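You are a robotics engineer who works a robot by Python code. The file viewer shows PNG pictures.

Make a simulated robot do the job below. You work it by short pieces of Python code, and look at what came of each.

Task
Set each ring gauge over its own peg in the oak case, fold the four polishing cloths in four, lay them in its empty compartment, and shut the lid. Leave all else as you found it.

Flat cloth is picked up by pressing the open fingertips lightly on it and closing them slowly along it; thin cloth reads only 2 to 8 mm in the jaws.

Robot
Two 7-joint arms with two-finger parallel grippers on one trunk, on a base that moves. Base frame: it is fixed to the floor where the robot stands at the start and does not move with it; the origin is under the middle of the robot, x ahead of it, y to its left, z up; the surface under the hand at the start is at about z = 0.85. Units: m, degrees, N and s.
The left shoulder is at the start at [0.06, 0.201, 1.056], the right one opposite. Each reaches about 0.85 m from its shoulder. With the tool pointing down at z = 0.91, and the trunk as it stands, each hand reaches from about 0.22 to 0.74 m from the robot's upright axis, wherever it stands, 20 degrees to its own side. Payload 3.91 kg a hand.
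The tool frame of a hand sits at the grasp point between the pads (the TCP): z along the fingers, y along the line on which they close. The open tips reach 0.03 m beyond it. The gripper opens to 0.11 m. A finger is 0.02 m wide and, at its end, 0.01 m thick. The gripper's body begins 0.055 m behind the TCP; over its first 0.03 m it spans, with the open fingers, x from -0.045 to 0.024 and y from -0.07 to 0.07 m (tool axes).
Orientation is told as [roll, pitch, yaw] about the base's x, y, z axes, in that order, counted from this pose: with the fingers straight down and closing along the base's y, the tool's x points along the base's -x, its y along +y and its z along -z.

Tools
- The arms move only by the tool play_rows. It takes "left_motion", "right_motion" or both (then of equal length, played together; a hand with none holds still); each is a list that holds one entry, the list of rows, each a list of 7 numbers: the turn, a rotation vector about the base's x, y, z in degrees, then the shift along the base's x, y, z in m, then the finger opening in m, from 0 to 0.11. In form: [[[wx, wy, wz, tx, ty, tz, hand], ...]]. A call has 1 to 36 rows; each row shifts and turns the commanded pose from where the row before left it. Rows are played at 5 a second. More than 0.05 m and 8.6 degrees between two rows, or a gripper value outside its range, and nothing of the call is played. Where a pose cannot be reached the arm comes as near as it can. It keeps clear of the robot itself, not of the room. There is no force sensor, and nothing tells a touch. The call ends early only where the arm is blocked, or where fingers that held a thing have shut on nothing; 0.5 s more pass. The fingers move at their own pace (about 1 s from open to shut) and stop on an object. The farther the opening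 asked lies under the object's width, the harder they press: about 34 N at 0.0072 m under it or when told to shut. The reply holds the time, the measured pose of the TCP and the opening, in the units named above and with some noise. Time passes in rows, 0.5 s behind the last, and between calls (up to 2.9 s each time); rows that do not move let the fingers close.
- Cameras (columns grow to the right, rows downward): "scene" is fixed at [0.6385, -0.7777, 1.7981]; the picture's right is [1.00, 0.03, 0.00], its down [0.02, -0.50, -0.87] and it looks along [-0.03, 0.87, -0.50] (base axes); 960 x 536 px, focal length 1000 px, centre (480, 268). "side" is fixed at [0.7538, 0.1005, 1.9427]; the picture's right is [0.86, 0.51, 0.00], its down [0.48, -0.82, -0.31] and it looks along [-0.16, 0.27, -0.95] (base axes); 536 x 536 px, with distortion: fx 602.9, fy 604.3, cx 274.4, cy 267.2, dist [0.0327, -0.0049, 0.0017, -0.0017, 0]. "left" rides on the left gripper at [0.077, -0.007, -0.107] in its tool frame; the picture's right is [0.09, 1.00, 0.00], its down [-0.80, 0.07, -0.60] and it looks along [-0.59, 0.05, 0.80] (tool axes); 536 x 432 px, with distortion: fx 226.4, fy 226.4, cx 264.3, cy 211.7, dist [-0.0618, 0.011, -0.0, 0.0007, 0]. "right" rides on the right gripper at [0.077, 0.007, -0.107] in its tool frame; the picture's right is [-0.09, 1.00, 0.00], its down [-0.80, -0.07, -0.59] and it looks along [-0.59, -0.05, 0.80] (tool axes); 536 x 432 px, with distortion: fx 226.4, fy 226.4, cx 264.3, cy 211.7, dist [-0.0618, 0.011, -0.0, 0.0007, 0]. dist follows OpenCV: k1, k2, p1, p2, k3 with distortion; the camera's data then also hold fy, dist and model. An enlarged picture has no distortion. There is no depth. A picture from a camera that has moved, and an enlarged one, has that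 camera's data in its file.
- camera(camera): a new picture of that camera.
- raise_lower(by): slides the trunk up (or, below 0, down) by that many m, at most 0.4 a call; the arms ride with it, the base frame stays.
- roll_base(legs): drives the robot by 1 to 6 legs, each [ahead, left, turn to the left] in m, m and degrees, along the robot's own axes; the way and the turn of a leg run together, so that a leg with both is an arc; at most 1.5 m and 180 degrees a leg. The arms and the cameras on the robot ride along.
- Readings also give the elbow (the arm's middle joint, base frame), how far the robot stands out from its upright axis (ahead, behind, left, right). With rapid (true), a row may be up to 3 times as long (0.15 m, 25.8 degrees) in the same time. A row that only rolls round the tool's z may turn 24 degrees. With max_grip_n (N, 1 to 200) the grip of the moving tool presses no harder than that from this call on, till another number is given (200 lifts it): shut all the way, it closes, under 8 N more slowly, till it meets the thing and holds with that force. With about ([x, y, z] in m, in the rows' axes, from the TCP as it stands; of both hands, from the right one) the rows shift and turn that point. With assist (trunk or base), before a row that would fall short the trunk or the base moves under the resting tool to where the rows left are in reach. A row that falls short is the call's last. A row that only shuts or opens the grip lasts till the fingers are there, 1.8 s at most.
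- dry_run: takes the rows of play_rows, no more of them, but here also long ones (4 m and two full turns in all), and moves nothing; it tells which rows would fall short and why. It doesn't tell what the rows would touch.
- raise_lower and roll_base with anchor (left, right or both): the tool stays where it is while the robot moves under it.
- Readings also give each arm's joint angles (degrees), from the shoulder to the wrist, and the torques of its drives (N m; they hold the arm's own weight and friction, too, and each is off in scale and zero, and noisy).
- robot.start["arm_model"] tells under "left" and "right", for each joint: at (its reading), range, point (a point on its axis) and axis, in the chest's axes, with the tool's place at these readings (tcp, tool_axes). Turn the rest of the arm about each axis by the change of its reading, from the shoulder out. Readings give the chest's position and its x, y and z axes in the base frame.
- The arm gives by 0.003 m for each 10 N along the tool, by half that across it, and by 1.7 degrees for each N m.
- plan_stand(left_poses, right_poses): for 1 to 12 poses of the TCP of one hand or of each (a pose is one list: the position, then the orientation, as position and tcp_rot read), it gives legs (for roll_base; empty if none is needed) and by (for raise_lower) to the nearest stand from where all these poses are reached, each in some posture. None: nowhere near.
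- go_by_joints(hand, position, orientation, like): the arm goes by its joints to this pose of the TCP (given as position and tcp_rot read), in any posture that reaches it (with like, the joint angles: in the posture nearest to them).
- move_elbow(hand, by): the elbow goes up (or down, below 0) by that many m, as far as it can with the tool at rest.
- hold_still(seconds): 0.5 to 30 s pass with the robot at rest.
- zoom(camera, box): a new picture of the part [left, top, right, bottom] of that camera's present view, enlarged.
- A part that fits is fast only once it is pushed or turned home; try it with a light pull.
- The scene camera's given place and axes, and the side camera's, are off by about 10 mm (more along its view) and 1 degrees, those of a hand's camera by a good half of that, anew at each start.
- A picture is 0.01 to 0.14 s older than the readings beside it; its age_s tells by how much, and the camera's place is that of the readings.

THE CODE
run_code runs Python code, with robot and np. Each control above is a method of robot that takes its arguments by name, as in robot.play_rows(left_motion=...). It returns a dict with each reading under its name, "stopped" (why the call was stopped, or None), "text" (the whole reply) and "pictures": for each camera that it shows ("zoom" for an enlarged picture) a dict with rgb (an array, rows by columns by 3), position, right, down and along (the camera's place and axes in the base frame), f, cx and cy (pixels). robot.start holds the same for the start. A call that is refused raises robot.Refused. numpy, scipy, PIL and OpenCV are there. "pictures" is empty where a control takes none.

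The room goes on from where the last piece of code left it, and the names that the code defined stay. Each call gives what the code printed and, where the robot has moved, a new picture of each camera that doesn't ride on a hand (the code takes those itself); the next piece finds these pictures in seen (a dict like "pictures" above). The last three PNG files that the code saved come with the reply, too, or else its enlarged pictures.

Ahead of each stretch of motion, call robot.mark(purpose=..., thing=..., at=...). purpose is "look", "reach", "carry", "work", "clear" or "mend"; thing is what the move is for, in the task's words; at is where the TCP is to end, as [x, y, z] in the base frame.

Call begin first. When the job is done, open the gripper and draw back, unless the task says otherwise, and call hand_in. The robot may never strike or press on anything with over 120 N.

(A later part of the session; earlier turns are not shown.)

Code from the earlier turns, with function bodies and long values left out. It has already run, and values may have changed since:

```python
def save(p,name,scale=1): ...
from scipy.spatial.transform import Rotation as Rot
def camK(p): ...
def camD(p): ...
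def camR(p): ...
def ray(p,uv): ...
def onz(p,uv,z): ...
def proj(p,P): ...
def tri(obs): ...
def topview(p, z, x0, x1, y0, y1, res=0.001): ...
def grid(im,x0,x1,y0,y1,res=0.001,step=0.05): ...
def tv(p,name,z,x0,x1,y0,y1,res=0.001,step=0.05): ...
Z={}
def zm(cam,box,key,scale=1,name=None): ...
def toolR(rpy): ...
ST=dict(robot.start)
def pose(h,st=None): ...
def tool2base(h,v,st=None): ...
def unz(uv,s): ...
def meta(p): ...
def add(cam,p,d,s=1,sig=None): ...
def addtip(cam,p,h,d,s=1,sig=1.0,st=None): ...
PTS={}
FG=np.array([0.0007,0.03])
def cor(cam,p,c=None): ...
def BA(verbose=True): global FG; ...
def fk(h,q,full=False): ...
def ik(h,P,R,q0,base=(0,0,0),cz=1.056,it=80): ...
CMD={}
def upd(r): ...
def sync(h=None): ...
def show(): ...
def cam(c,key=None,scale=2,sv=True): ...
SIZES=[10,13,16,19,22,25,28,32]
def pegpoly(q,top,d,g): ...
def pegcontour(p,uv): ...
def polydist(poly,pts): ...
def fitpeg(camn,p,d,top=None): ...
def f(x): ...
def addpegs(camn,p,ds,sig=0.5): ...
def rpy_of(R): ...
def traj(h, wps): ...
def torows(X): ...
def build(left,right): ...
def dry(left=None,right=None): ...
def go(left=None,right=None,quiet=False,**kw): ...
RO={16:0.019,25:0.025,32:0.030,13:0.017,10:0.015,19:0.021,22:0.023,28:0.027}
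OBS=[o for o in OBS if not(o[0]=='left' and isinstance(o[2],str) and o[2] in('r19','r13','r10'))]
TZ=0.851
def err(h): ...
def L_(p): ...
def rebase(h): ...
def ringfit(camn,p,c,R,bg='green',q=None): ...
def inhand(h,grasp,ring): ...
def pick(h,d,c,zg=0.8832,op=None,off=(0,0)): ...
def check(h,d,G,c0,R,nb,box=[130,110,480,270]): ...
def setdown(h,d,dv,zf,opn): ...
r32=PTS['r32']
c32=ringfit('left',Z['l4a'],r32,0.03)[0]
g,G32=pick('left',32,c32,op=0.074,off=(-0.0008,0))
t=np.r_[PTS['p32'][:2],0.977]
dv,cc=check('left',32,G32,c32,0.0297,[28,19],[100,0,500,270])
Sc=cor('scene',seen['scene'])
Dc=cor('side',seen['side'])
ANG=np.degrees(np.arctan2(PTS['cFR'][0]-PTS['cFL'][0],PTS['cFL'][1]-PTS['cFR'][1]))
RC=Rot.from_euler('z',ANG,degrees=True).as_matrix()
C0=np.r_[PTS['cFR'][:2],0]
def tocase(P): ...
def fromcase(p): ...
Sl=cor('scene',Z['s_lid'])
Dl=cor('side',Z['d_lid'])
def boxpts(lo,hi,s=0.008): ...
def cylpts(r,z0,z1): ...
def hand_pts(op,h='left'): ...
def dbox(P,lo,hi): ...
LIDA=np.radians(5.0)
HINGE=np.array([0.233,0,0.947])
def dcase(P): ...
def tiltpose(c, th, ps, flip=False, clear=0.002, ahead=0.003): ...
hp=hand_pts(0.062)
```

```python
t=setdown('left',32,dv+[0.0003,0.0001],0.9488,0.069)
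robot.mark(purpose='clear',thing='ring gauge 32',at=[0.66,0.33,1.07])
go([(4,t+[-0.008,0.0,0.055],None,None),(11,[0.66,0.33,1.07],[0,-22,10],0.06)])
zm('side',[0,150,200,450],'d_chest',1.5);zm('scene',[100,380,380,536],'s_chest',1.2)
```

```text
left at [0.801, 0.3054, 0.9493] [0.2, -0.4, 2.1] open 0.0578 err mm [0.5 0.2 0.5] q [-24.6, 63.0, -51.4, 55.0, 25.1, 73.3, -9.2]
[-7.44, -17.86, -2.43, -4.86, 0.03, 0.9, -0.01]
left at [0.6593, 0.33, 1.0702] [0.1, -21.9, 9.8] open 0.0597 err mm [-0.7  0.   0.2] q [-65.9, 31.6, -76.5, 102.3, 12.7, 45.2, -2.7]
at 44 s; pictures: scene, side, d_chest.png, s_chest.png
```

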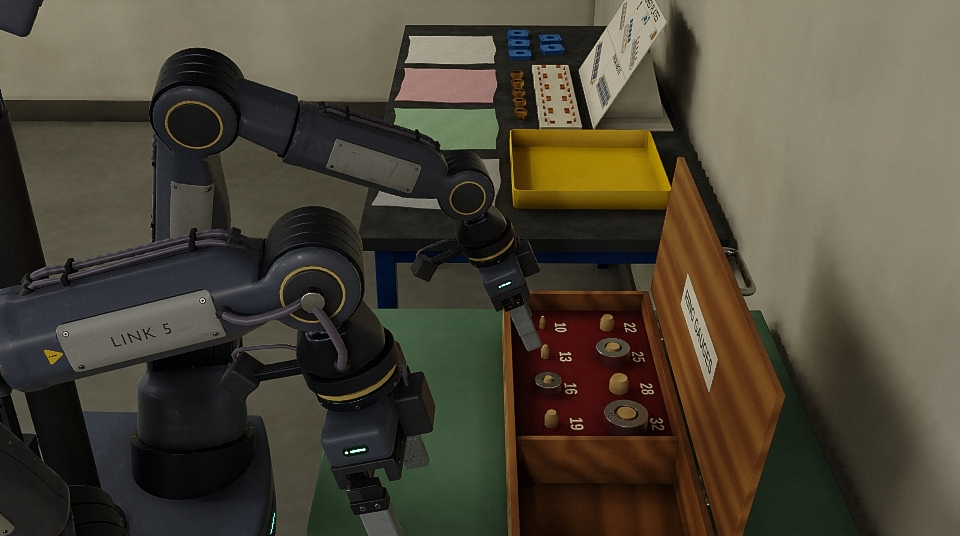

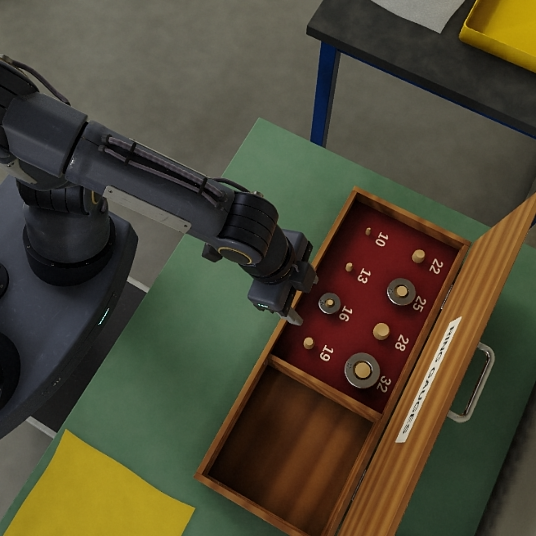

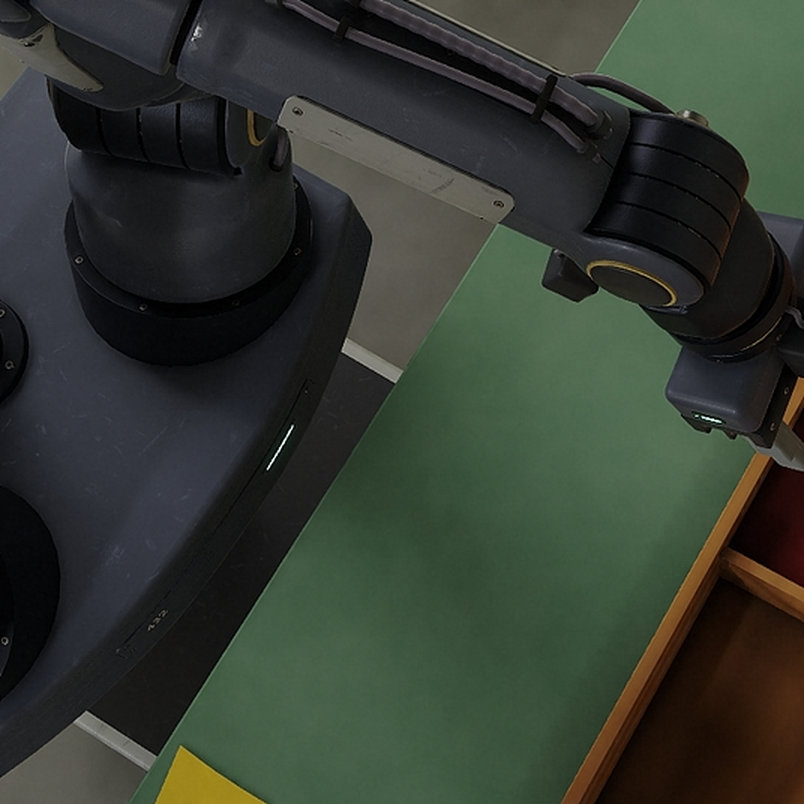

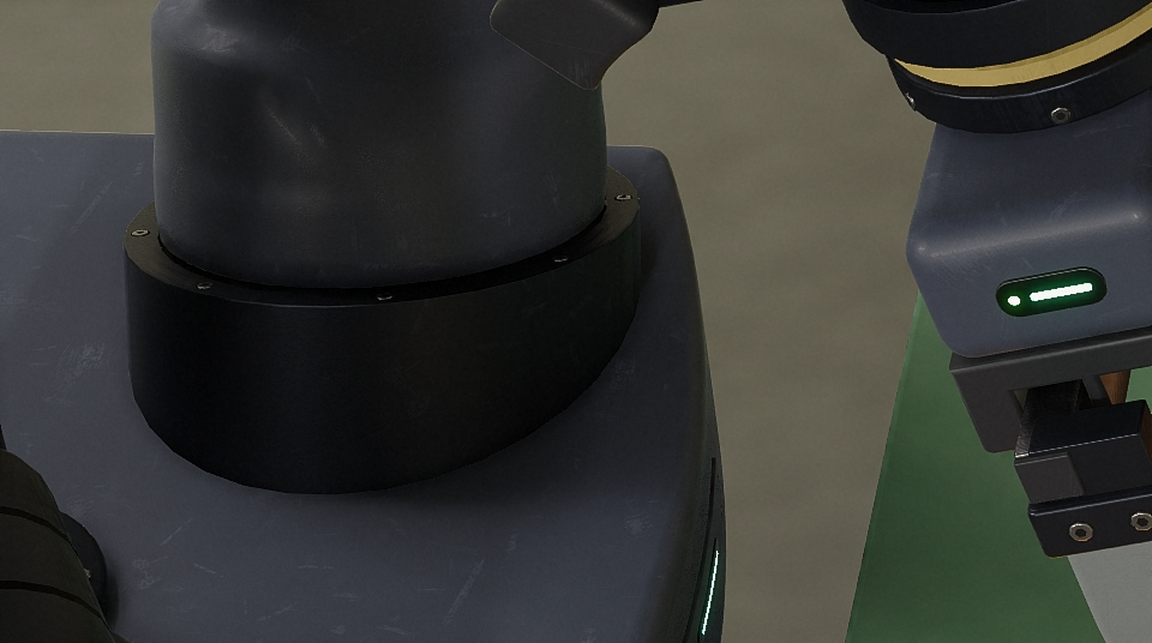

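```python
Sx=cor('scene',Z['s_chest']);Dx=cor('side',Z['d_chest'])
X=tri([(Sx,unz((664,152),1.2)),(Dx,unz((350,196),1.5))]);print(X)
print('LED',tri([(Sx,unz((716,551),1.2)),(Dx,unz((293,426),1.5))]),tri([(Sx,unz((704,634),1.2)),(Dx,unz((269,469),1.5))]))
for z in(0.84,0.8,0.78,0.76,0.74): print(z,onz(Dx,unz([(372,235),(345,340),(320,410),(270,510),(200,605),(80,712)],1.5),z)[:,:2]-[0.169,0.11])
print('edge',onz(Dx,unz([(495,228),(400,375),(250,610),(132,800)],1.5),0.85))
def dinner(P):
    c=tocase(P)
    ds=[dbox(c,[0,0,0.85],[0.011,0.569,0.945]),dbox(c,[0.218,0,0.85],[0.229,0.569,0.945]),dbox(c,[0,0.558,0.85],[0.229,0.569,0.945]),dbox(c,[0,0,0.85],[0.229,0.011,0.945]),dbox(c,[0,0.212,0.85],[0.229,0.222,0.942])]
    l=(c-HINGE)@Rot.from_euler('y',LIDA).as_matrix();ds.append(dbox(l,[-0.002,0,0],[0.012,0.569,0.236]))
    return np.min(ds,0)
def drings(P,skip):
    out=[]
    for d in SIZES:
        if d==skip: continue
        p=PTS['p%d'%d];a=np.linalg.norm(P[:,:2]-p[:2],axis=1)-RO[d];b=P[:,2]-p[2]
        out.append(np.hypot(np.maximum(a,0),np.maximum(b,0)))
    return np.min(out,0)
RO={10:0.0152,13:0.017,16:0.019,19:0.0213,22:0.0232,25:0.0249,28:0.0273,32:0.0297}
B=(0.138,-0.15,-35);q=ST['left_joint angles']
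PLAN={13:(22,-20,30),10:(22,-22,32),19:(22,-14,25),28:(22,-5,40),22:(38,73,50)}
for d,(th,p1,p2) in PLAN.items():
    P,R=tiltpose(PTS['r%d'%d],th,p1)
    for dz in(0.06,0):
        o=ik('left',P+[0,0,dz],R,q,B);q=o[0];print(d,'pick',o)
    P,R=tiltpose(PTS['p%d'%d],th,p2);P=P+[0,0,0.065]
    for dz in(0.06,0):
        o=ik('left',P+[0,0,dz],R,q,B);q=o[0];print(d,'put',o)
    A={k:P+v@R.T for k,v in hand_pts(2*RO[d]+0.01).items()}
    print({k:(round(1000*dinner(v).min()),round(1000*drings(v,d).min())) for k,v in A.items()})
```

```text
(array([0.2975, 0.339 , 0.8868]), [[-2.4, -1.0], [0.8, 0.6]])
LED (array([0.3455, 0.1853, 0.8528]), [[0.5, 0.2], [-0.2, -0.1]]) (array([0.3484, 0.1522, 0.8508]), [[0.0, 0.0], [-0.0, -0.0]])
0.84 [[ 0.1382  0.2229]
 [ 0.1671  0.1468]
 [ 0.1815  0.0954]
 [ 0.1929  0.0196]
 [ 0.1901 -0.0574]
 [ 0.1636 -0.1545]]
0.8 [[ 0.1218  0.2316]
 [ 0.1518  0.1528]
 [ 0.1667  0.0995]
 [ 0.1784  0.0209]
 [ 0.1756 -0.0588]
 [ 0.1482 -0.1594]]
0.78 [[ 0.1136  0.2359]
 [ 0.1441  0.1557]
 [ 0.1593  0.1016]
 [ 0.1712  0.0216]
 [ 0.1683 -0.0596]
 [ 0.1404 -0.1619]]
0.76 [[ 0.1054  0.2403]
 [ 0.1364  0.1587]
 [ 0.1519  0.1036]
 [ 0.164   0.0223]
 [ 0.1611 -0.0603]
 [ 0.1327 -0.1644]]
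0.74 [[ 0.0972  0.2447]
 [ 0.1288  0.1617]
 [ 0.1444  0.1057]
 [ 0.1568  0.0229]
 [ 0.1538 -0.061 ]
 [ 0.125  -0.1669]]
edge [[ 0.3849  0.38    0.85  ]
 [ 0.388   0.2535  0.85  ]
 [ 0.3936  0.0672  0.85  ]
 [ 0.3996 -0.0704  0.85  ]]
13 pick (array([-21.,  56., -55.,  71.,  32.,  43., -14.]), np.float64(0.0), np.float64(0.0), array([ 0.4975, -0.1948,  1.2683]))
13 pick (array([-17.,  60., -49.,  73.,  32.,  35., -15.]), np.float64(0.0), np.float64(0.0), array([ 0.5179, -0.1977,  1.2446]))
13 put (array([ 59.,  34., -55.,  60.,  49.,  62., -46.]), np.float64(0.0), np.float64(0.0), array([0.5236, 0.13  , 1.2628]))
13 put (array([ 62.,  38., -50.,  65.,  51.,  54., -50.]), np.float64(0.0), np.float64(0.0), array([0.5319, 0.1401, 1.2454]))
{'fing': (16, 21), 'body': (45, 54), 'wrist': (90, 109), 'cam': (65, 91)}
10 pick (array([-10.,  72., -71.,  41.,  53.,  61., -17.]), np.float64(0.0), np.float64(0.0), array([ 0.5506, -0.2141,  1.1752]))
10 pick (array([ -7.,  73., -59.,  44.,  44.,  52., -16.]), np.float64(0.0), np.float64(0.0), array([ 0.5624, -0.2053,  1.1633]))
10 put (array([-67., -53., -97.,  34., -65.,  75.,  -9.]), np.float64(0.0), np.float64(0.0), array([0.3905, 0.29  , 1.1602]))
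10 put (array([-65., -59., -96.,  40., -68.,  69.,  -7.]), np.float64(0.0), np.float64(0.0), array([0.3783, 0.3011, 1.1325]))
{'fing': (13, 24), 'body': (45, 55), 'wrist': (90, 109), 'cam': (64, 91)}
19 pick (array([  7.,  57., -27.,  45.,   5.,  52.,  -1.]), np.float64(0.0), np.float64(0.0), array([ 0.585 , -0.1019,  1.2204]))
19 pick (array([  9.,  61., -26.,  47.,   5.,  45.,  -1.]), np.float64(0.0), np.float64(0.0), array([ 0.5971, -0.105 ,  1.1955]))
19 put (array([ 28.,  15., -56.,  91.,  24.,  42., -33.]), np.float64(0.0), np.float64(0.0), array([0.4498, 0.0601, 1.3495]))
19 put (array([ 37.,  20., -48.,  95.,  34.,  34., -42.]), np.float64(0.0), np.float64(0.0), array([0.479 , 0.0707, 1.3296]))
{'fing': (9, 19), 'body': (45, 74), 'wrist': (91, 130), 'cam': (68, 139)}
28 pick (array([  4.,  50., -44.,  61.,  21.,  45., -10.]), np.float64(0.0), np.float64(0.0), array([ 0.5651, -0.0931,  1.2544]))
28 pick (array([  7.,  55., -41.,  63.,  22.,  38., -11.]), np.float64(0.0), np.float64(0.0), array([ 0.5821, -0.0946,  1.2287]))
28 put (array([ 47.,  36., -50.,  56.,  31.,  57., -14.]), np.float64(0.0), np.float64(0.0), array([0.5448, 0.0925, 1.2625]))
28 put (array([ 49.,  40., -46.,  60.,  33.,  49., -16.]), np.float64(0.0), np.float64(0.0), array([0.5568, 0.0982, 1.2441]))
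{'fing': (20, 9), 'body': (44, 55), 'wrist': (77, 101), 'cam': (57, 59)}
22 pick (array([ 19.,  73., -75.,  19.,  18.,  76.,  74.]), np.float64(0.0), np.float64(0.0), array([ 0.6273, -0.0887,  1.1122]))
22 pick (array([ 20.,  77., -65.,  21.,   8.,  71.,  79.]), np.float64(0.0), np.float64(0.0), array([ 0.6307, -0.0866,  1.0908]))
22 put (array([ 68.,  46., -46.,  38.,  41.,  47., -13.]), np.float64(0.0), np.float64(0.0), array([0.5446, 0.1664, 1.2   ]))
22 put (array([ 67.,  50., -45.,  42.,  45.,  40., -16.]), np.float64(0.0), np.float64(0.0), array([0.5541, 0.1686, 1.1794]))
{'fing': (13, 13), 'body': (52, 40), 'wrist': (89, 72), 'cam': (35, 21)}
at 44 s; pictures: none, as the robot has not moved
```

```python
def roll(legs,**kw):
    r=upd(robot.roll_base(legs=legs,**kw));sync();show();return r
robot.mark(purpose='reach',thing='ring gauge 13',at=[0.67,-0.25,1.07])
roll([[-0.03,-0.26,0],[0,0,-35]])
L5=cam('left','L5');R5=cam('right','R5')
```

```text
left [0.6764, -0.1377, 1.0704] [0.0, -22.2, -12.8] 0.0597 q [-66.2, 31.5, -76.6, 102.5, 12.7, 44.8, -2.6] tq [-3.55, -5.06, -1.58, -5.62, 0.05, -0.35, 0.0]
right [0.3907, -0.5602, 1.2306] [0.1, -14.8, -22.6] 0.1098 q [-33.7, -5.2, -20.2, 87.4, -24.2, 86.9, 9.7] tq [-1.81, -1.21, 2.54, -6.0, -0.06, -0.28, -0.01]
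base [0.1422, -0.1479, -22.6] chest [0.1403, -0.1526, 1.0562] t 50.9 stopped stopped in leg 2: the robot was blocked (the scanner: something stands in the base's way); the commanded pose is now the measured one
at 51 s; pictures: scene, side, L5.png, R5.png
```

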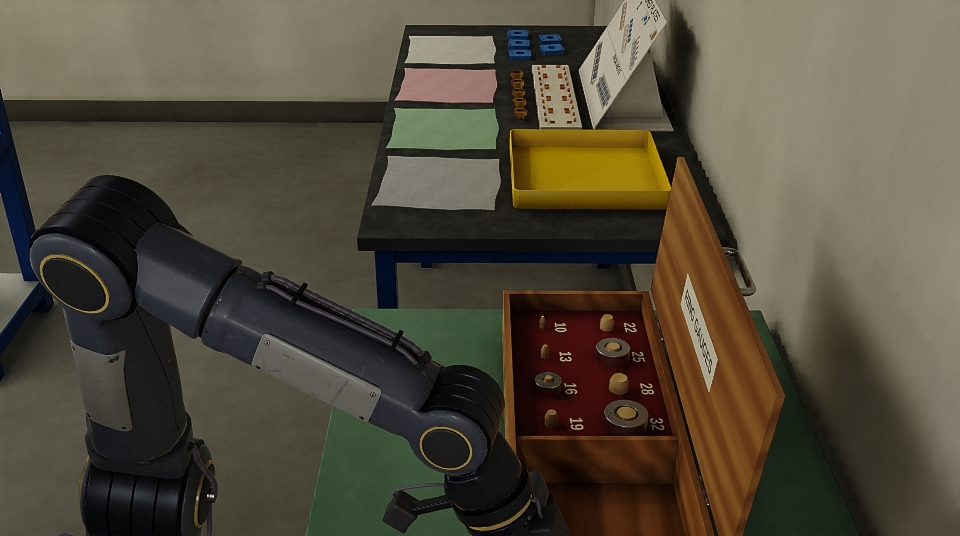

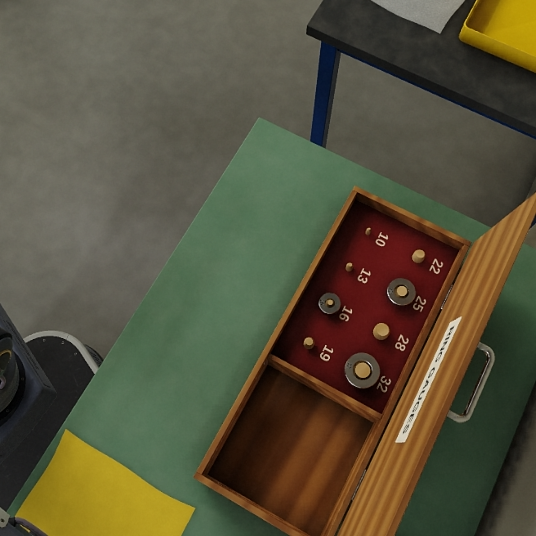

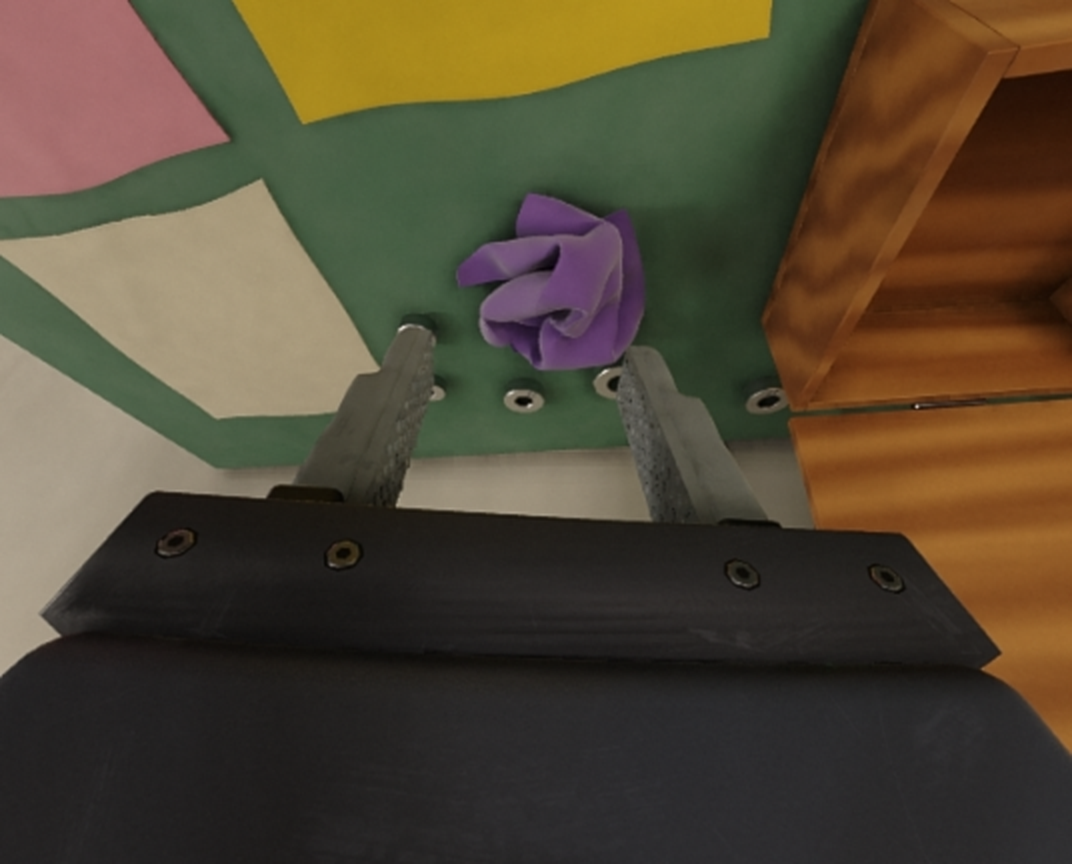

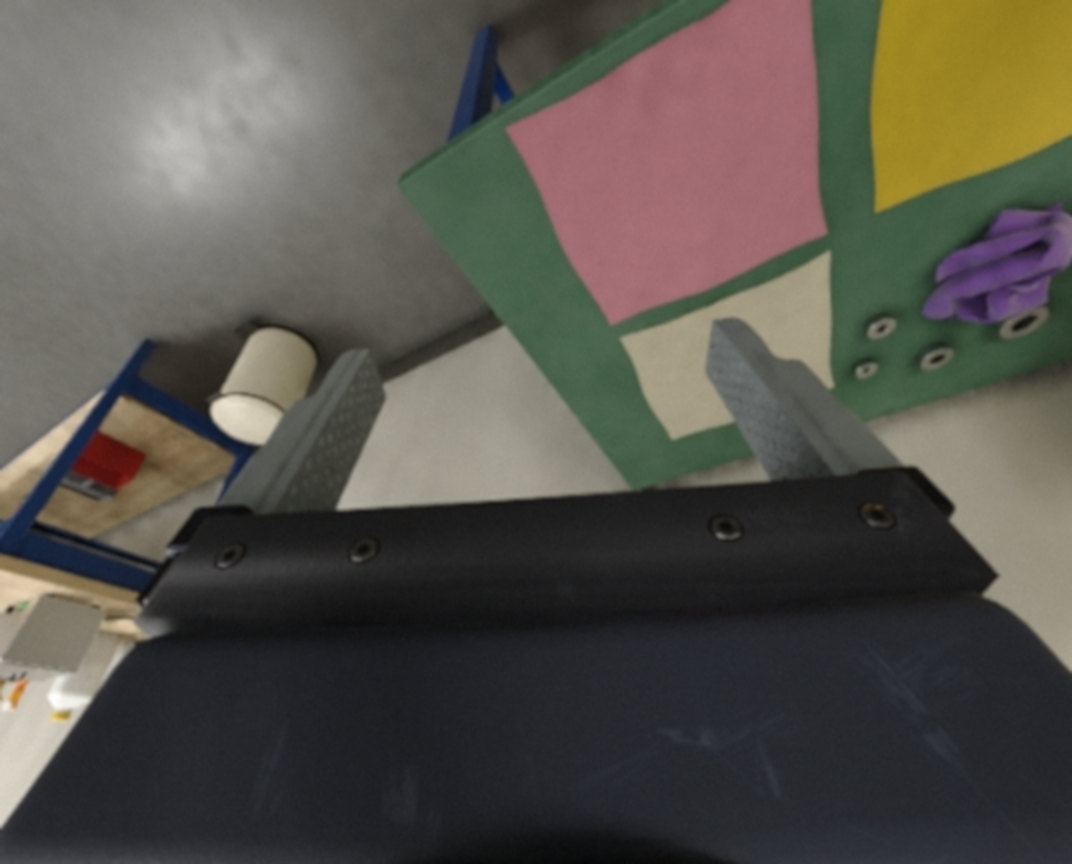

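```python
print(ST['chest axes'],ST['stands out'])
zm('side',[0,290,160,536],'d_chest',1.5)
Dx=cor('side',Z['d_chest'])
zm('left',[190,80,420,220],'l5a',2);zm('right',[400,90,535,200],'r5a',2)
for key,camn,ds in[('l5a','left',[19,22]),('r5a','right',[13,10,19,28])]:
    for d in ds:
        try: print(key,d,ringfit(camn,Z[key],PTS['r%d'%d],RO[d]),PTS['r%d'%d])
        except Exception as e: print(key,d,e)
print(onz(cor('left',L5),unz((769,37),2),0.852),PTS['y2'])
```

```text
[[0.9228, -0.3854, -0.0012], [0.3854, 0.9228, 0.0005], [0.001, -0.0009, 1.0]] [0.52, 0.29, 0.29, 0.4]
l5a 19 (array([ 0.9588, -0.1889,  0.8674]), np.float64(0.021743290649758818), 84, np.float64(0.18601907331167006), array([165.0651, 337.0796])) [ 0.9584 -0.1893  0.8674]
l5a 22 (array([0.9818, 0.0643, 0.8687]), np.float64(0.024341018935839415), 52, np.float64(0.14769298279221182), array([445.0153, 336.6538])) [0.9818 0.0637 0.8687]
r5a 13 (array([ 0.8554, -0.2688,  0.8661]), np.float64(0.017773220722710054), 84, np.float64(0.21647030707961679), array([154.8878, 296.2032])) [ 0.8539 -0.2696  0.8661]
r5a 10 (array([ 0.9368, -0.2835,  0.8659]), np.float64(0.015982470118669694), 76, np.float64(0.18133640568843667), array([124.0473, 372.2467])) [ 0.9352 -0.284   0.8659]
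r5a 19 (array([ 0.9597, -0.1883,  0.8674]), np.float64(0.021888415313406236), 72, np.float64(0.2519969218697463), array([261.177 , 349.4997])) [ 0.9584 -0.1893  0.8674]
r5a 28 (array([ 0.938 , -0.0874,  0.8687]), np.float64(0.02731361951504544), 65, np.float64(0.2267628065258584), array([436.1178, 281.2656])) [ 0.9359 -0.0889  0.8687]
[ 0.6698 -0.0199  0.852 ] [ 0.6706 -0.0209  0.8527]
at 51 s; pictures: d_chest.png, l5a.png, r5a.png
```

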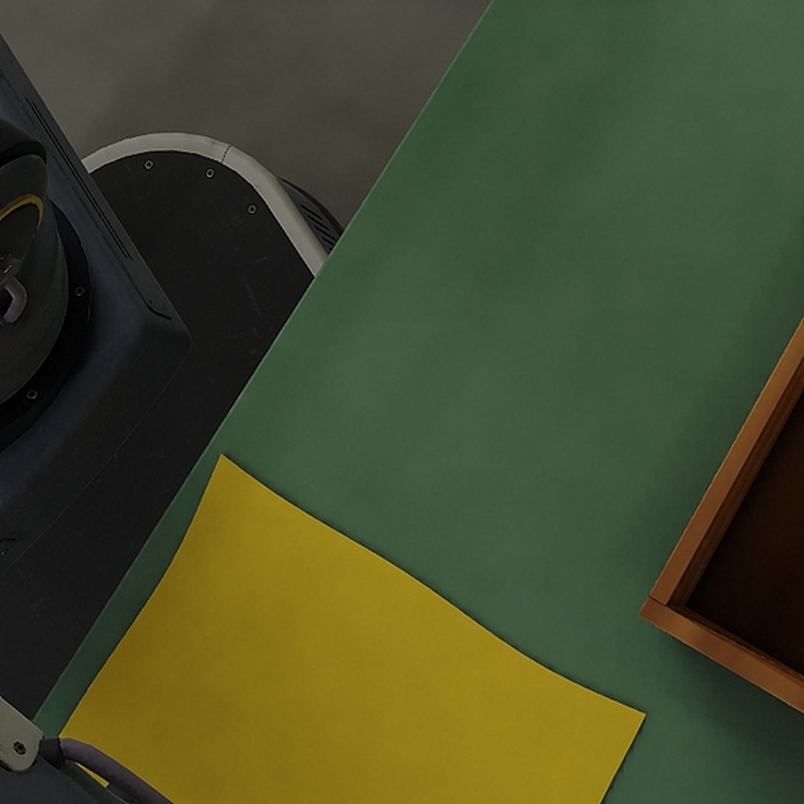

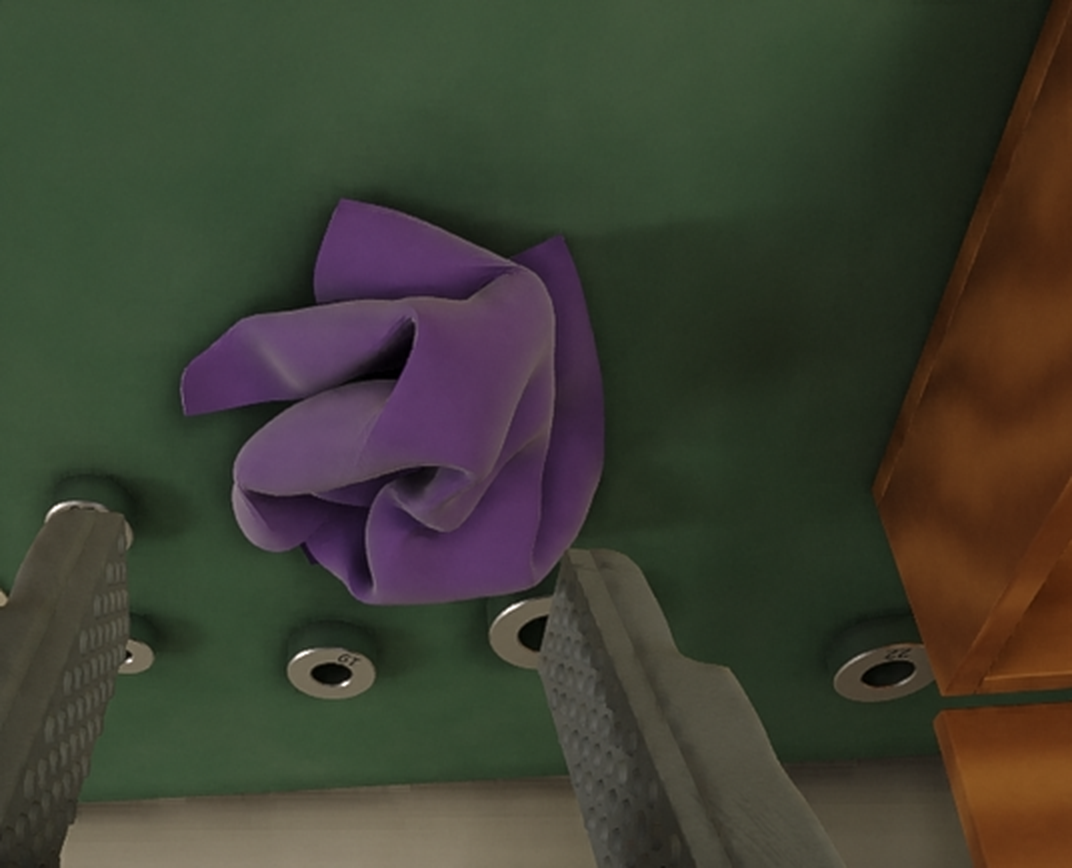

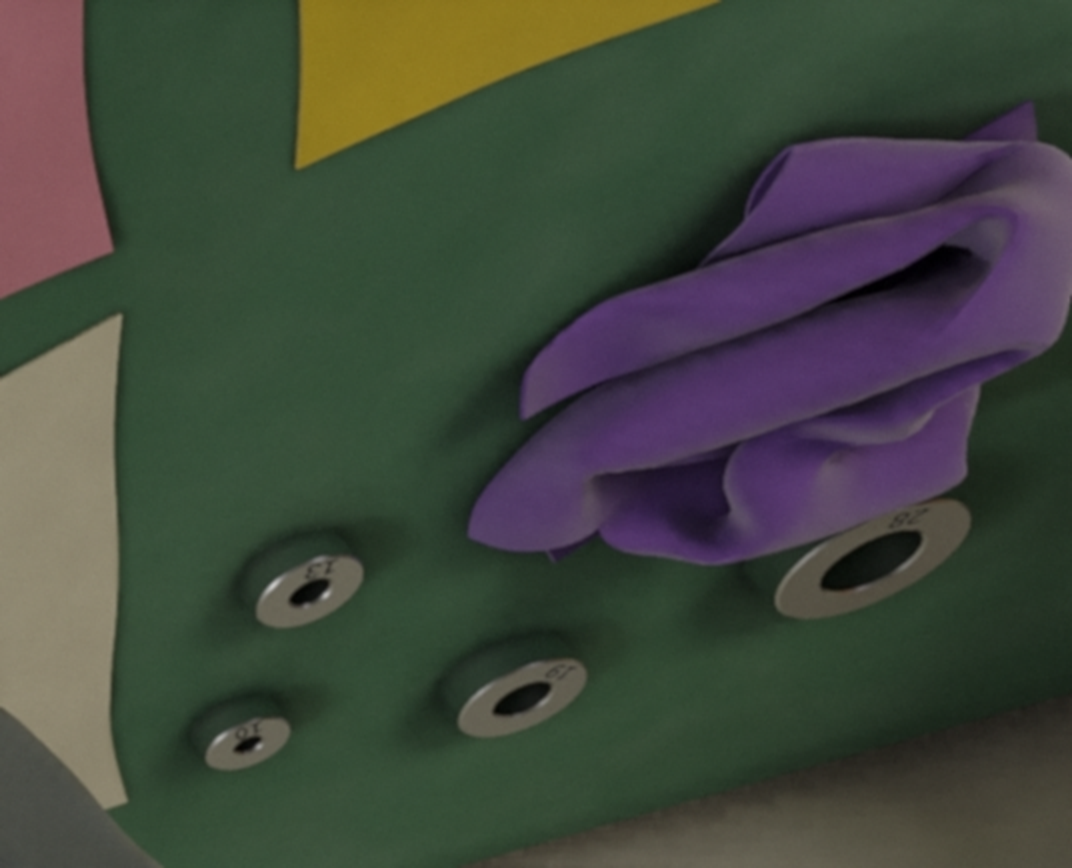

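```python
for key,camn,ds in[('l5a','left',[19,22]),('r5a','right',[13,10,19])]:
    for d in ds:
        o=ringfit(camn,Z[key],PTS['r%d'%d],RO[d]);OBS.append((camn,meta(Z[key]),'r%d'%d,o[4],0.8))
BA(False);print({n:PTS[n] for n in PTS if n[0]=='r'},FG)
B=(0.139,-0.152,-22.6);q=ST['left_joint angles']
PLAN={13:(22,-24,32),10:(30,-24,36),19:(28,-16,22),28:(24,-8,40)}
for d,(th,p1,p2) in PLAN.items():
    P,R=tiltpose(PTS['r%d'%d],th,p1)
    for dz in(0.06,0):
        o=ik('left',P+[0,0,dz],R,q,B);q=o[0];print(d,'pick',o)
    P,R=tiltpose(PTS['p%d'%d],th,p2);P=P+[0,0,0.065]
    for dz in(0.06,0):
        o=ik('left',P+[0,0,dz],R,q,B);q=o[0];print(d,'put',o)
    A={k:P+v@R.T for k,v in hand_pts(2*RO[d]+0.01).items()}
    print({k:(round(1000*dinner(v).min()),round(1000*drings(v,d).min())) for k,v in A.items()})
def dirv(ps): return np.array([np.cos(np.radians(ps)),np.sin(np.radians(ps)),0])
def prepose(d):
    th,p1,p2=PLAN[d];P,R=tiltpose(PTS['r%d'%d],th,p1);return P+[0,0,0.04]-0.008*dirv(p1),[0,-th,p1]
P,e=prepose(13)
robot.mark(purpose='reach',thing='ring gauge 13',at=L_(P))
go([(7,P+[-0.02,0.012,0.055],e,0.058),(10,P,e,None)])
zm('left',[170,90,360,240],'l4a',2);print(ringfit('left',Z['l4a'],PTS['r13'],RO[13]),PTS['r13'])
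```

```text
{'r16': array([0.4776, 0.2592, 0.8668]), 'r25': array([0.5522, 0.365 , 0.8684]), 'r32': array([0.5663, 0.1148, 0.8685]), 'r13': array([ 0.8539, -0.2693,  0.8663]), 'r10': array([ 0.9353, -0.2838,  0.8661]), 'r19': array([ 0.9582, -0.1889,  0.8677]), 'r28': array([ 0.9362, -0.0887,  0.8684]), 'r22': array([0.9819, 0.0641, 0.8684])} [0.001  0.0288]
13 pick (array([-27.,  65., -49.,  58.,  30.,  49., -13.]), np.float64(0.0), np.float64(0.0), array([ 0.492 , -0.1669,  1.2395]))
13 pick (array([-23.,  68., -44.,  60.,  28.,  41., -13.]), np.float64(0.0), np.float64(0.0), array([ 0.5087, -0.1673,  1.2168]))
13 put (array([ 37.,  37., -61.,  62.,  45.,  59., -39.]), np.float64(0.0), np.float64(0.0), array([0.4996, 0.1388, 1.2693]))
13 put (array([ 41.,  39., -54.,  66.,  46.,  51., -41.]), np.float64(0.0), np.float64(0.0), array([0.5053, 0.1518, 1.2545]))
{'fing': (15, 21), 'body': (45, 55), 'wrist': (90, 108), 'cam': (64, 90)}
10 pick (array([-19.,  76., -61.,  37.,  46.,  52., -15.]), np.float64(0.0), np.float64(0.0), array([ 0.5299, -0.1738,  1.1695]))
10 pick (array([-16.,  78., -51.,  39.,  39.,  44., -14.]), np.float64(0.0), np.float64(0.0), array([ 0.5411, -0.1679,  1.1512]))
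10 put (array([ 52.,  39., -50.,  53.,  48.,  54., -39.]), np.float64(0.0), np.float64(0.0), array([0.4852, 0.1885, 1.2476]))
10 put (array([ 54.,  42., -46.,  57.,  50.,  47., -44.]), np.float64(0.0), np.float64(0.0), array([0.4927, 0.1979, 1.2292]))
{'fing': (10, 22), 'body': (38, 48), 'wrist': (79, 101), 'cam': (51, 83)}
19 pick (array([  20.,   72.,   59.,   39.,   95.,  -65., -158.]), np.float64(0.0), np.float64(0.0), array([0.6026, 0.022 , 1.1179]))
19 pick (array([  22.,   77.,   60.,   41.,   90.,  -60., -156.]), np.float64(0.0), np.float64(0.0), array([0.6069, 0.0269, 1.0839]))
19 put (array([ 111.,   51.,  103.,   95.,   95.,  -70., -144.]), np.float64(0.0), np.float64(0.0), array([0.2982, 0.3268, 1.1735]))
19 put (array([ 111.,   47.,   89.,   99.,   95.,  -56., -140.]), np.float64(0.0), np.float64(0.0), array([0.3027, 0.319 , 1.1917]))
{'fing': (8, 19), 'body': (40, 74), 'wrist': (85, 131), 'cam': (63, 139)}
28 pick (array([  33.,   67.,   66.,   51.,   92.,  -70., -151.]), np.float64(0.0), np.float64(0.0), array([0.5893, 0.1016, 1.1224]))
28 pick (array([  35.,   71.,   61.,   53.,   91.,  -64., -149.]), np.float64(0.0), np.float64(0.0), array([0.5925, 0.1041, 1.0989]))
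28 put (array([  83.,   49.,   77.,   56.,  100.,  -73., -145.]), np.float64(0.0), np.float64(0.0), array([0.4197, 0.2888, 1.1777]))
28 put (array([  84.,   53.,   74.,   60.,   97.,  -67., -142.]), np.float64(0.0), np.float64(0.0), array([0.4187, 0.2985, 1.1541]))
{'fing': (20, 9), 'body': (46, 53), 'wrist': (81, 98), 'cam': (52, 54)}
left at [0.8424, -0.2646, 0.9227] [0.0, -22.1, -23.7] open 0.0597 err mm [-0.2 -0.4 -0.6] q [-26.5, 64.0, -46.9, 62.2, 28.5, 43.9, -13.1]
(array([ 0.8537, -0.2683,  0.8663]), np.float64(0.01708408104942884), 90, np.float64(0.09161810164961745), array([271.6249, 186.466 ])) [ 0.8539 -0.2693  0.8663]
at 53 s; pictures: scene, side, l4a.png
```

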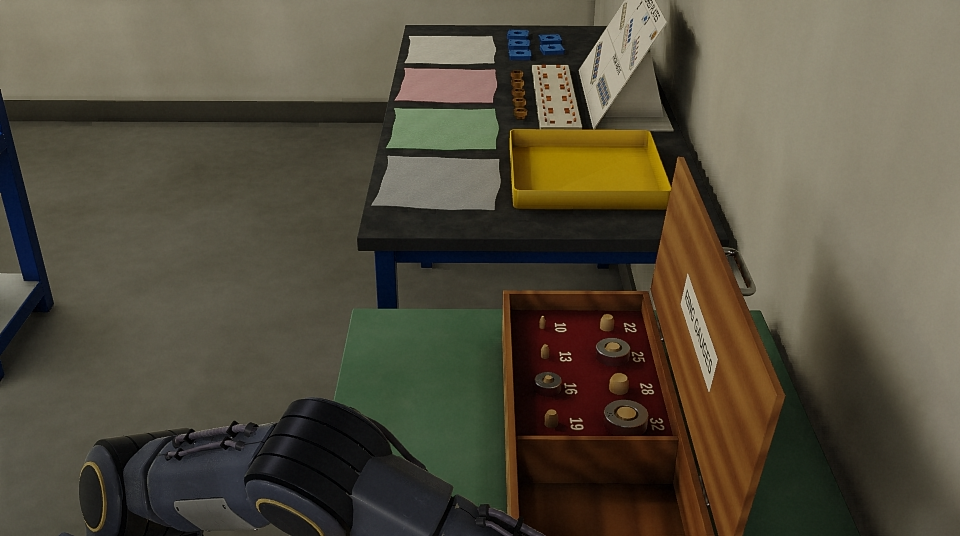

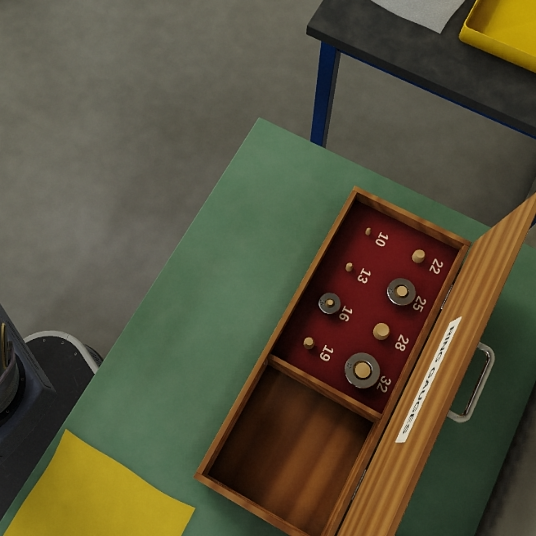

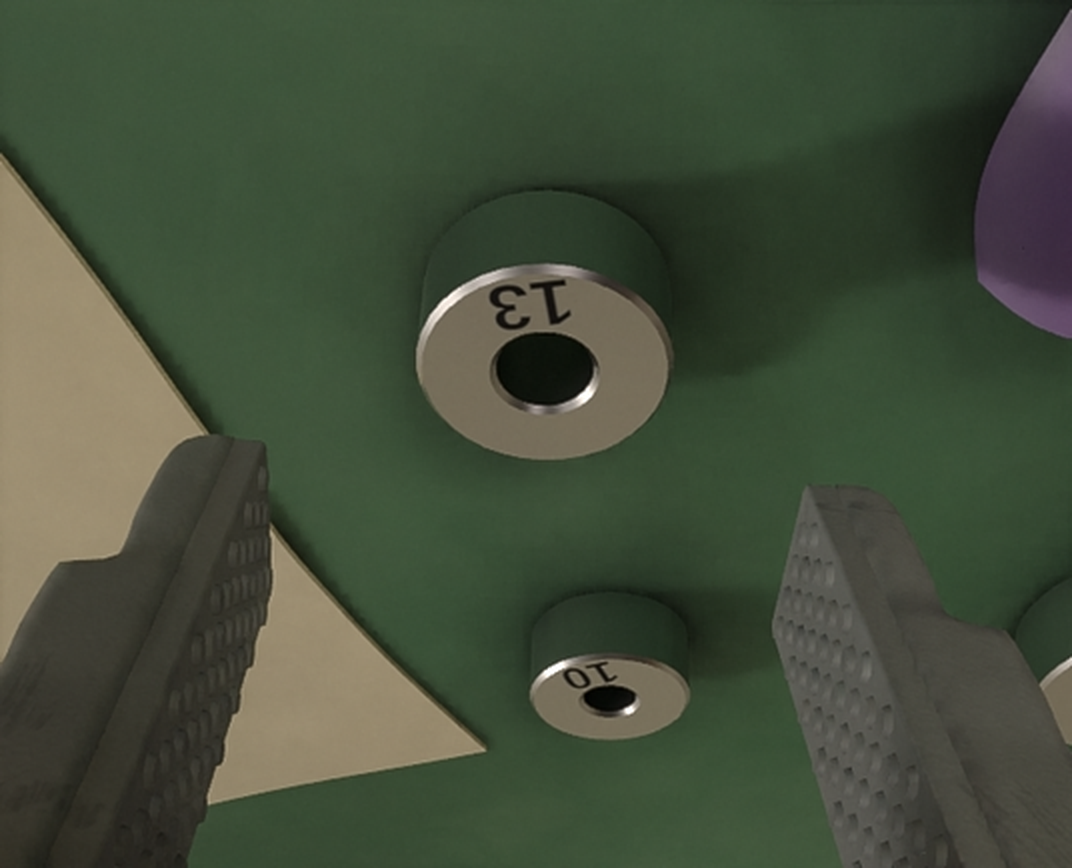

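```python
def pick_t(d,c,ahead=0.004):
    th,p1,p2=PLAN[d];P,R=tiltpose(c,th,p1,ahead=ahead)
    rebase('left');robot.mark(purpose='reach',thing='ring gauge %d'%d,at=L_(P))
    go([(5,P,[0,-th,p1],2*RO[d]+0.014),(6,None,None,0.0)],max_grip_n=25)
    G=pose('left');rebase('left')
    assert abs(ST['left_opening']-2*RO[d]+0.001)<0.004
    return G
def over(d,G,c,h=0.009):
    th,p1,p2=PLAN[d];R=toolR([0,-th,p2]);rel=G[1].T@(c-G[0])
    top=np.r_[PTS['p%d'%d][:2],PTS['p%d'%d][2]+h+(c[2]-TZ)]
    return top-R@rel,[0,-th,p2]
def minclear(X,op):
    hp=hand_pts(op);A=np.concatenate(list(hp.values()))
    return min(dinner(x[:3]+A@toolR(x[3:6]).T).min() for x in X)
def carry_t(d,G,c,n=(4,11,18,23,26)):
    th,p1,p2=PLAN[d];t,e=over(d,G,c);g=G[0]
    w=[(n[0],g+[-0.015,0.01,0.075],None,None),(n[1],[0.76,-0.02,1.03],[0,-th,0.55*p1+0.45*p2],None),(n[2],[min(t[0]-0.03,0.72),t[1]-0.4*(t[1]+0.02),1.035],[0,-th,0.1*p1+0.9*p2],None),(n[3],t+[-0.003,-0.006,0.025],e,None),(n[4],t,e,None)]
    X=traj('left',w);mc=minclear(X,2*RO[d]);print('clear',mc);assert mc>0.008
    robot.mark(purpose='carry',thing='ring gauge %d'%d,at=L_(t));go(w)
c13=ringfit('left',Z['l4a'],PTS['r13'],RO[13])[0]
G13=pick_t(13,c13);carry_t(13,G13,c13,(4,10,18,24,27))
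dv,cc=check('left',13,G13,c13,RO[13],[10,22],[130,100,480,270])
```

```text
left at [0.8486, -0.2658, 0.8841] [-0.2, -22.1, -23.9] open 0.0323 err mm [-0.2  0.3  0.8] q [-23.5, 67.6, -44.4, 60.9, 29.3, 40.6, -14.0]
clear 0.029257748040265166
Traceback (most recent call last):
  File "code32", line 22, in <module>
    G13=pick_t(13,c13);carry_t(13,G13,c13,(4,10,18,24,27))
                       ~~~~~~~^^^^^^^^^^^^^^^^^^^^^^^^^^^^
  File "code32", line 20, in carry_t
    robot.mark(purpose='carry',thing='ring gauge %d'%d,at=L_(t));go(w)
                                                                 ~~^^^
  File "code15", line 38, in go
    X,rows=build(left,right)
           ~~~~~^^^^^^^^^^^^
  File "code15", line 32, in build
    assert ms<=0.05 and mr<=8.6,(h,ms,mr)
           ^^^^^^^^^^^^^^^^^^^^
AssertionError: ('left', np.float64(0.05366168523302439), np.float64(5.563242009132422))
at 56 s; pictures: scene, side
```

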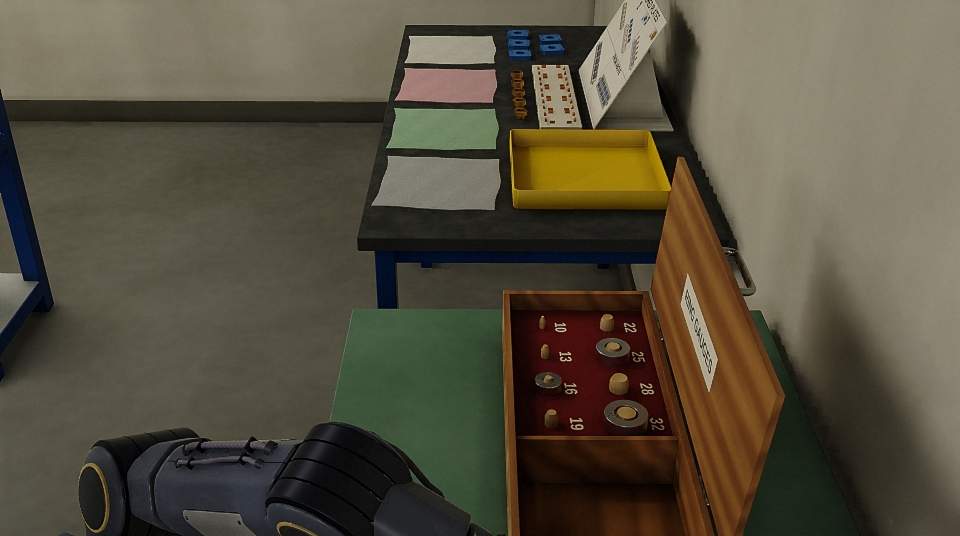

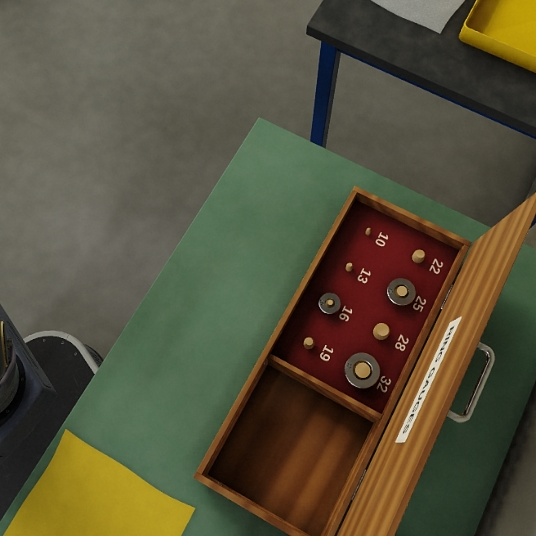

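```python
def auto(h,wps,v=0.038,w=6.5,first=1,last=1):
    # wps: (pos,rpy,opening[,least rows]) -> timed waypoints
    for k in range(12):
        P,R,o=CMD[h];p0=np.array(P);e0=rpy_of(R);t=0;out=[]
        for i,x in enumerate(wps):
            p=p0 if x[0] is None else np.array(x[0],float);e=e0 if x[1] is None else np.array(x[1],float)
            a=np.degrees(np.linalg.norm(Rot.from_matrix(toolR(e)@toolR(e0).T).as_rotvec()))
            n=max(np.linalg.norm(p-p0)/v,a/w)+(first if i==0 else 0)+(last if i==len(wps)-1 else 0)
            t+=max(n,x[3] if len(x)>3 else 1);out.append([t,p,e,x[2]]);p0,e0=p,e
        s=np.ceil(t-1e-6)/t
        for x in out: x[0]=round(x[0]*s,6)
        a=np.array(torows(traj(h,out)))
        if np.linalg.norm(a[:,3:6],axis=1).max()<0.049 and np.linalg.norm(a[:,:3],axis=1).max()<8.4: return out
        v*=0.94;w*=0.94
    return out
def carry_t(d,G,c):
    th,p1,p2=PLAN[d];t,e=over(d,G,c);g=G[0]
    w=auto('left',[(g+[-0.015,0.01,0.075],None,None,4),([0.76,-0.02,1.03],[0,-th,0.55*p1+0.45*p2],None),([min(t[0]-0.02,0.72),t[1]-0.4*(t[1]+0.02),1.035],[0,-th,0.1*p1+0.9*p2],None),(t+[-0.003,-0.006,0.025],e,None),(t,e,None,3)])
    X=traj('left',w);mc=minclear(X,2*RO[d]);print('clear',mc,len(X));assert mc>0.008
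    robot.mark(purpose='carry',thing='ring gauge %d'%d,at=L_(t));go(w)
carry_t(13,G13,c13)
dv,cc=check('left',13,G13,c13,RO[13],[10,22],[130,100,480,270])
```

```text
clear 0.02925774804026509 28
left at [0.6932, 0.4543, 0.9778] [0.2, -22.1, 32.1] open 0.0323 err mm [ 0.7 -0.9  0.2] q [39.3, 36.0, -53.9, 65.4, 41.4, 52.9, -38.4]
pred [0.6981 0.4573 0.96  ] fit (array([0.6993, 0.4575, 0.96  ]), np.float64(0.01720777320924279), 52, np.float64(0.07233186570587864))
10 (array([-0.1125, -0.8187,  0.2597]), np.float64(0.33920994164563617)) [-0.4588 -0.7211  0.    ]
22 (array([-4.7991,  0.5437, -3.1537]), np.float64(6.953076105296201)) [ 3.2079 -2.259   0.    ]
shift mm [-2.3737 -0.0985]
at 63 s; pictures: scene, side, chk_a.png, chk_b.png
```

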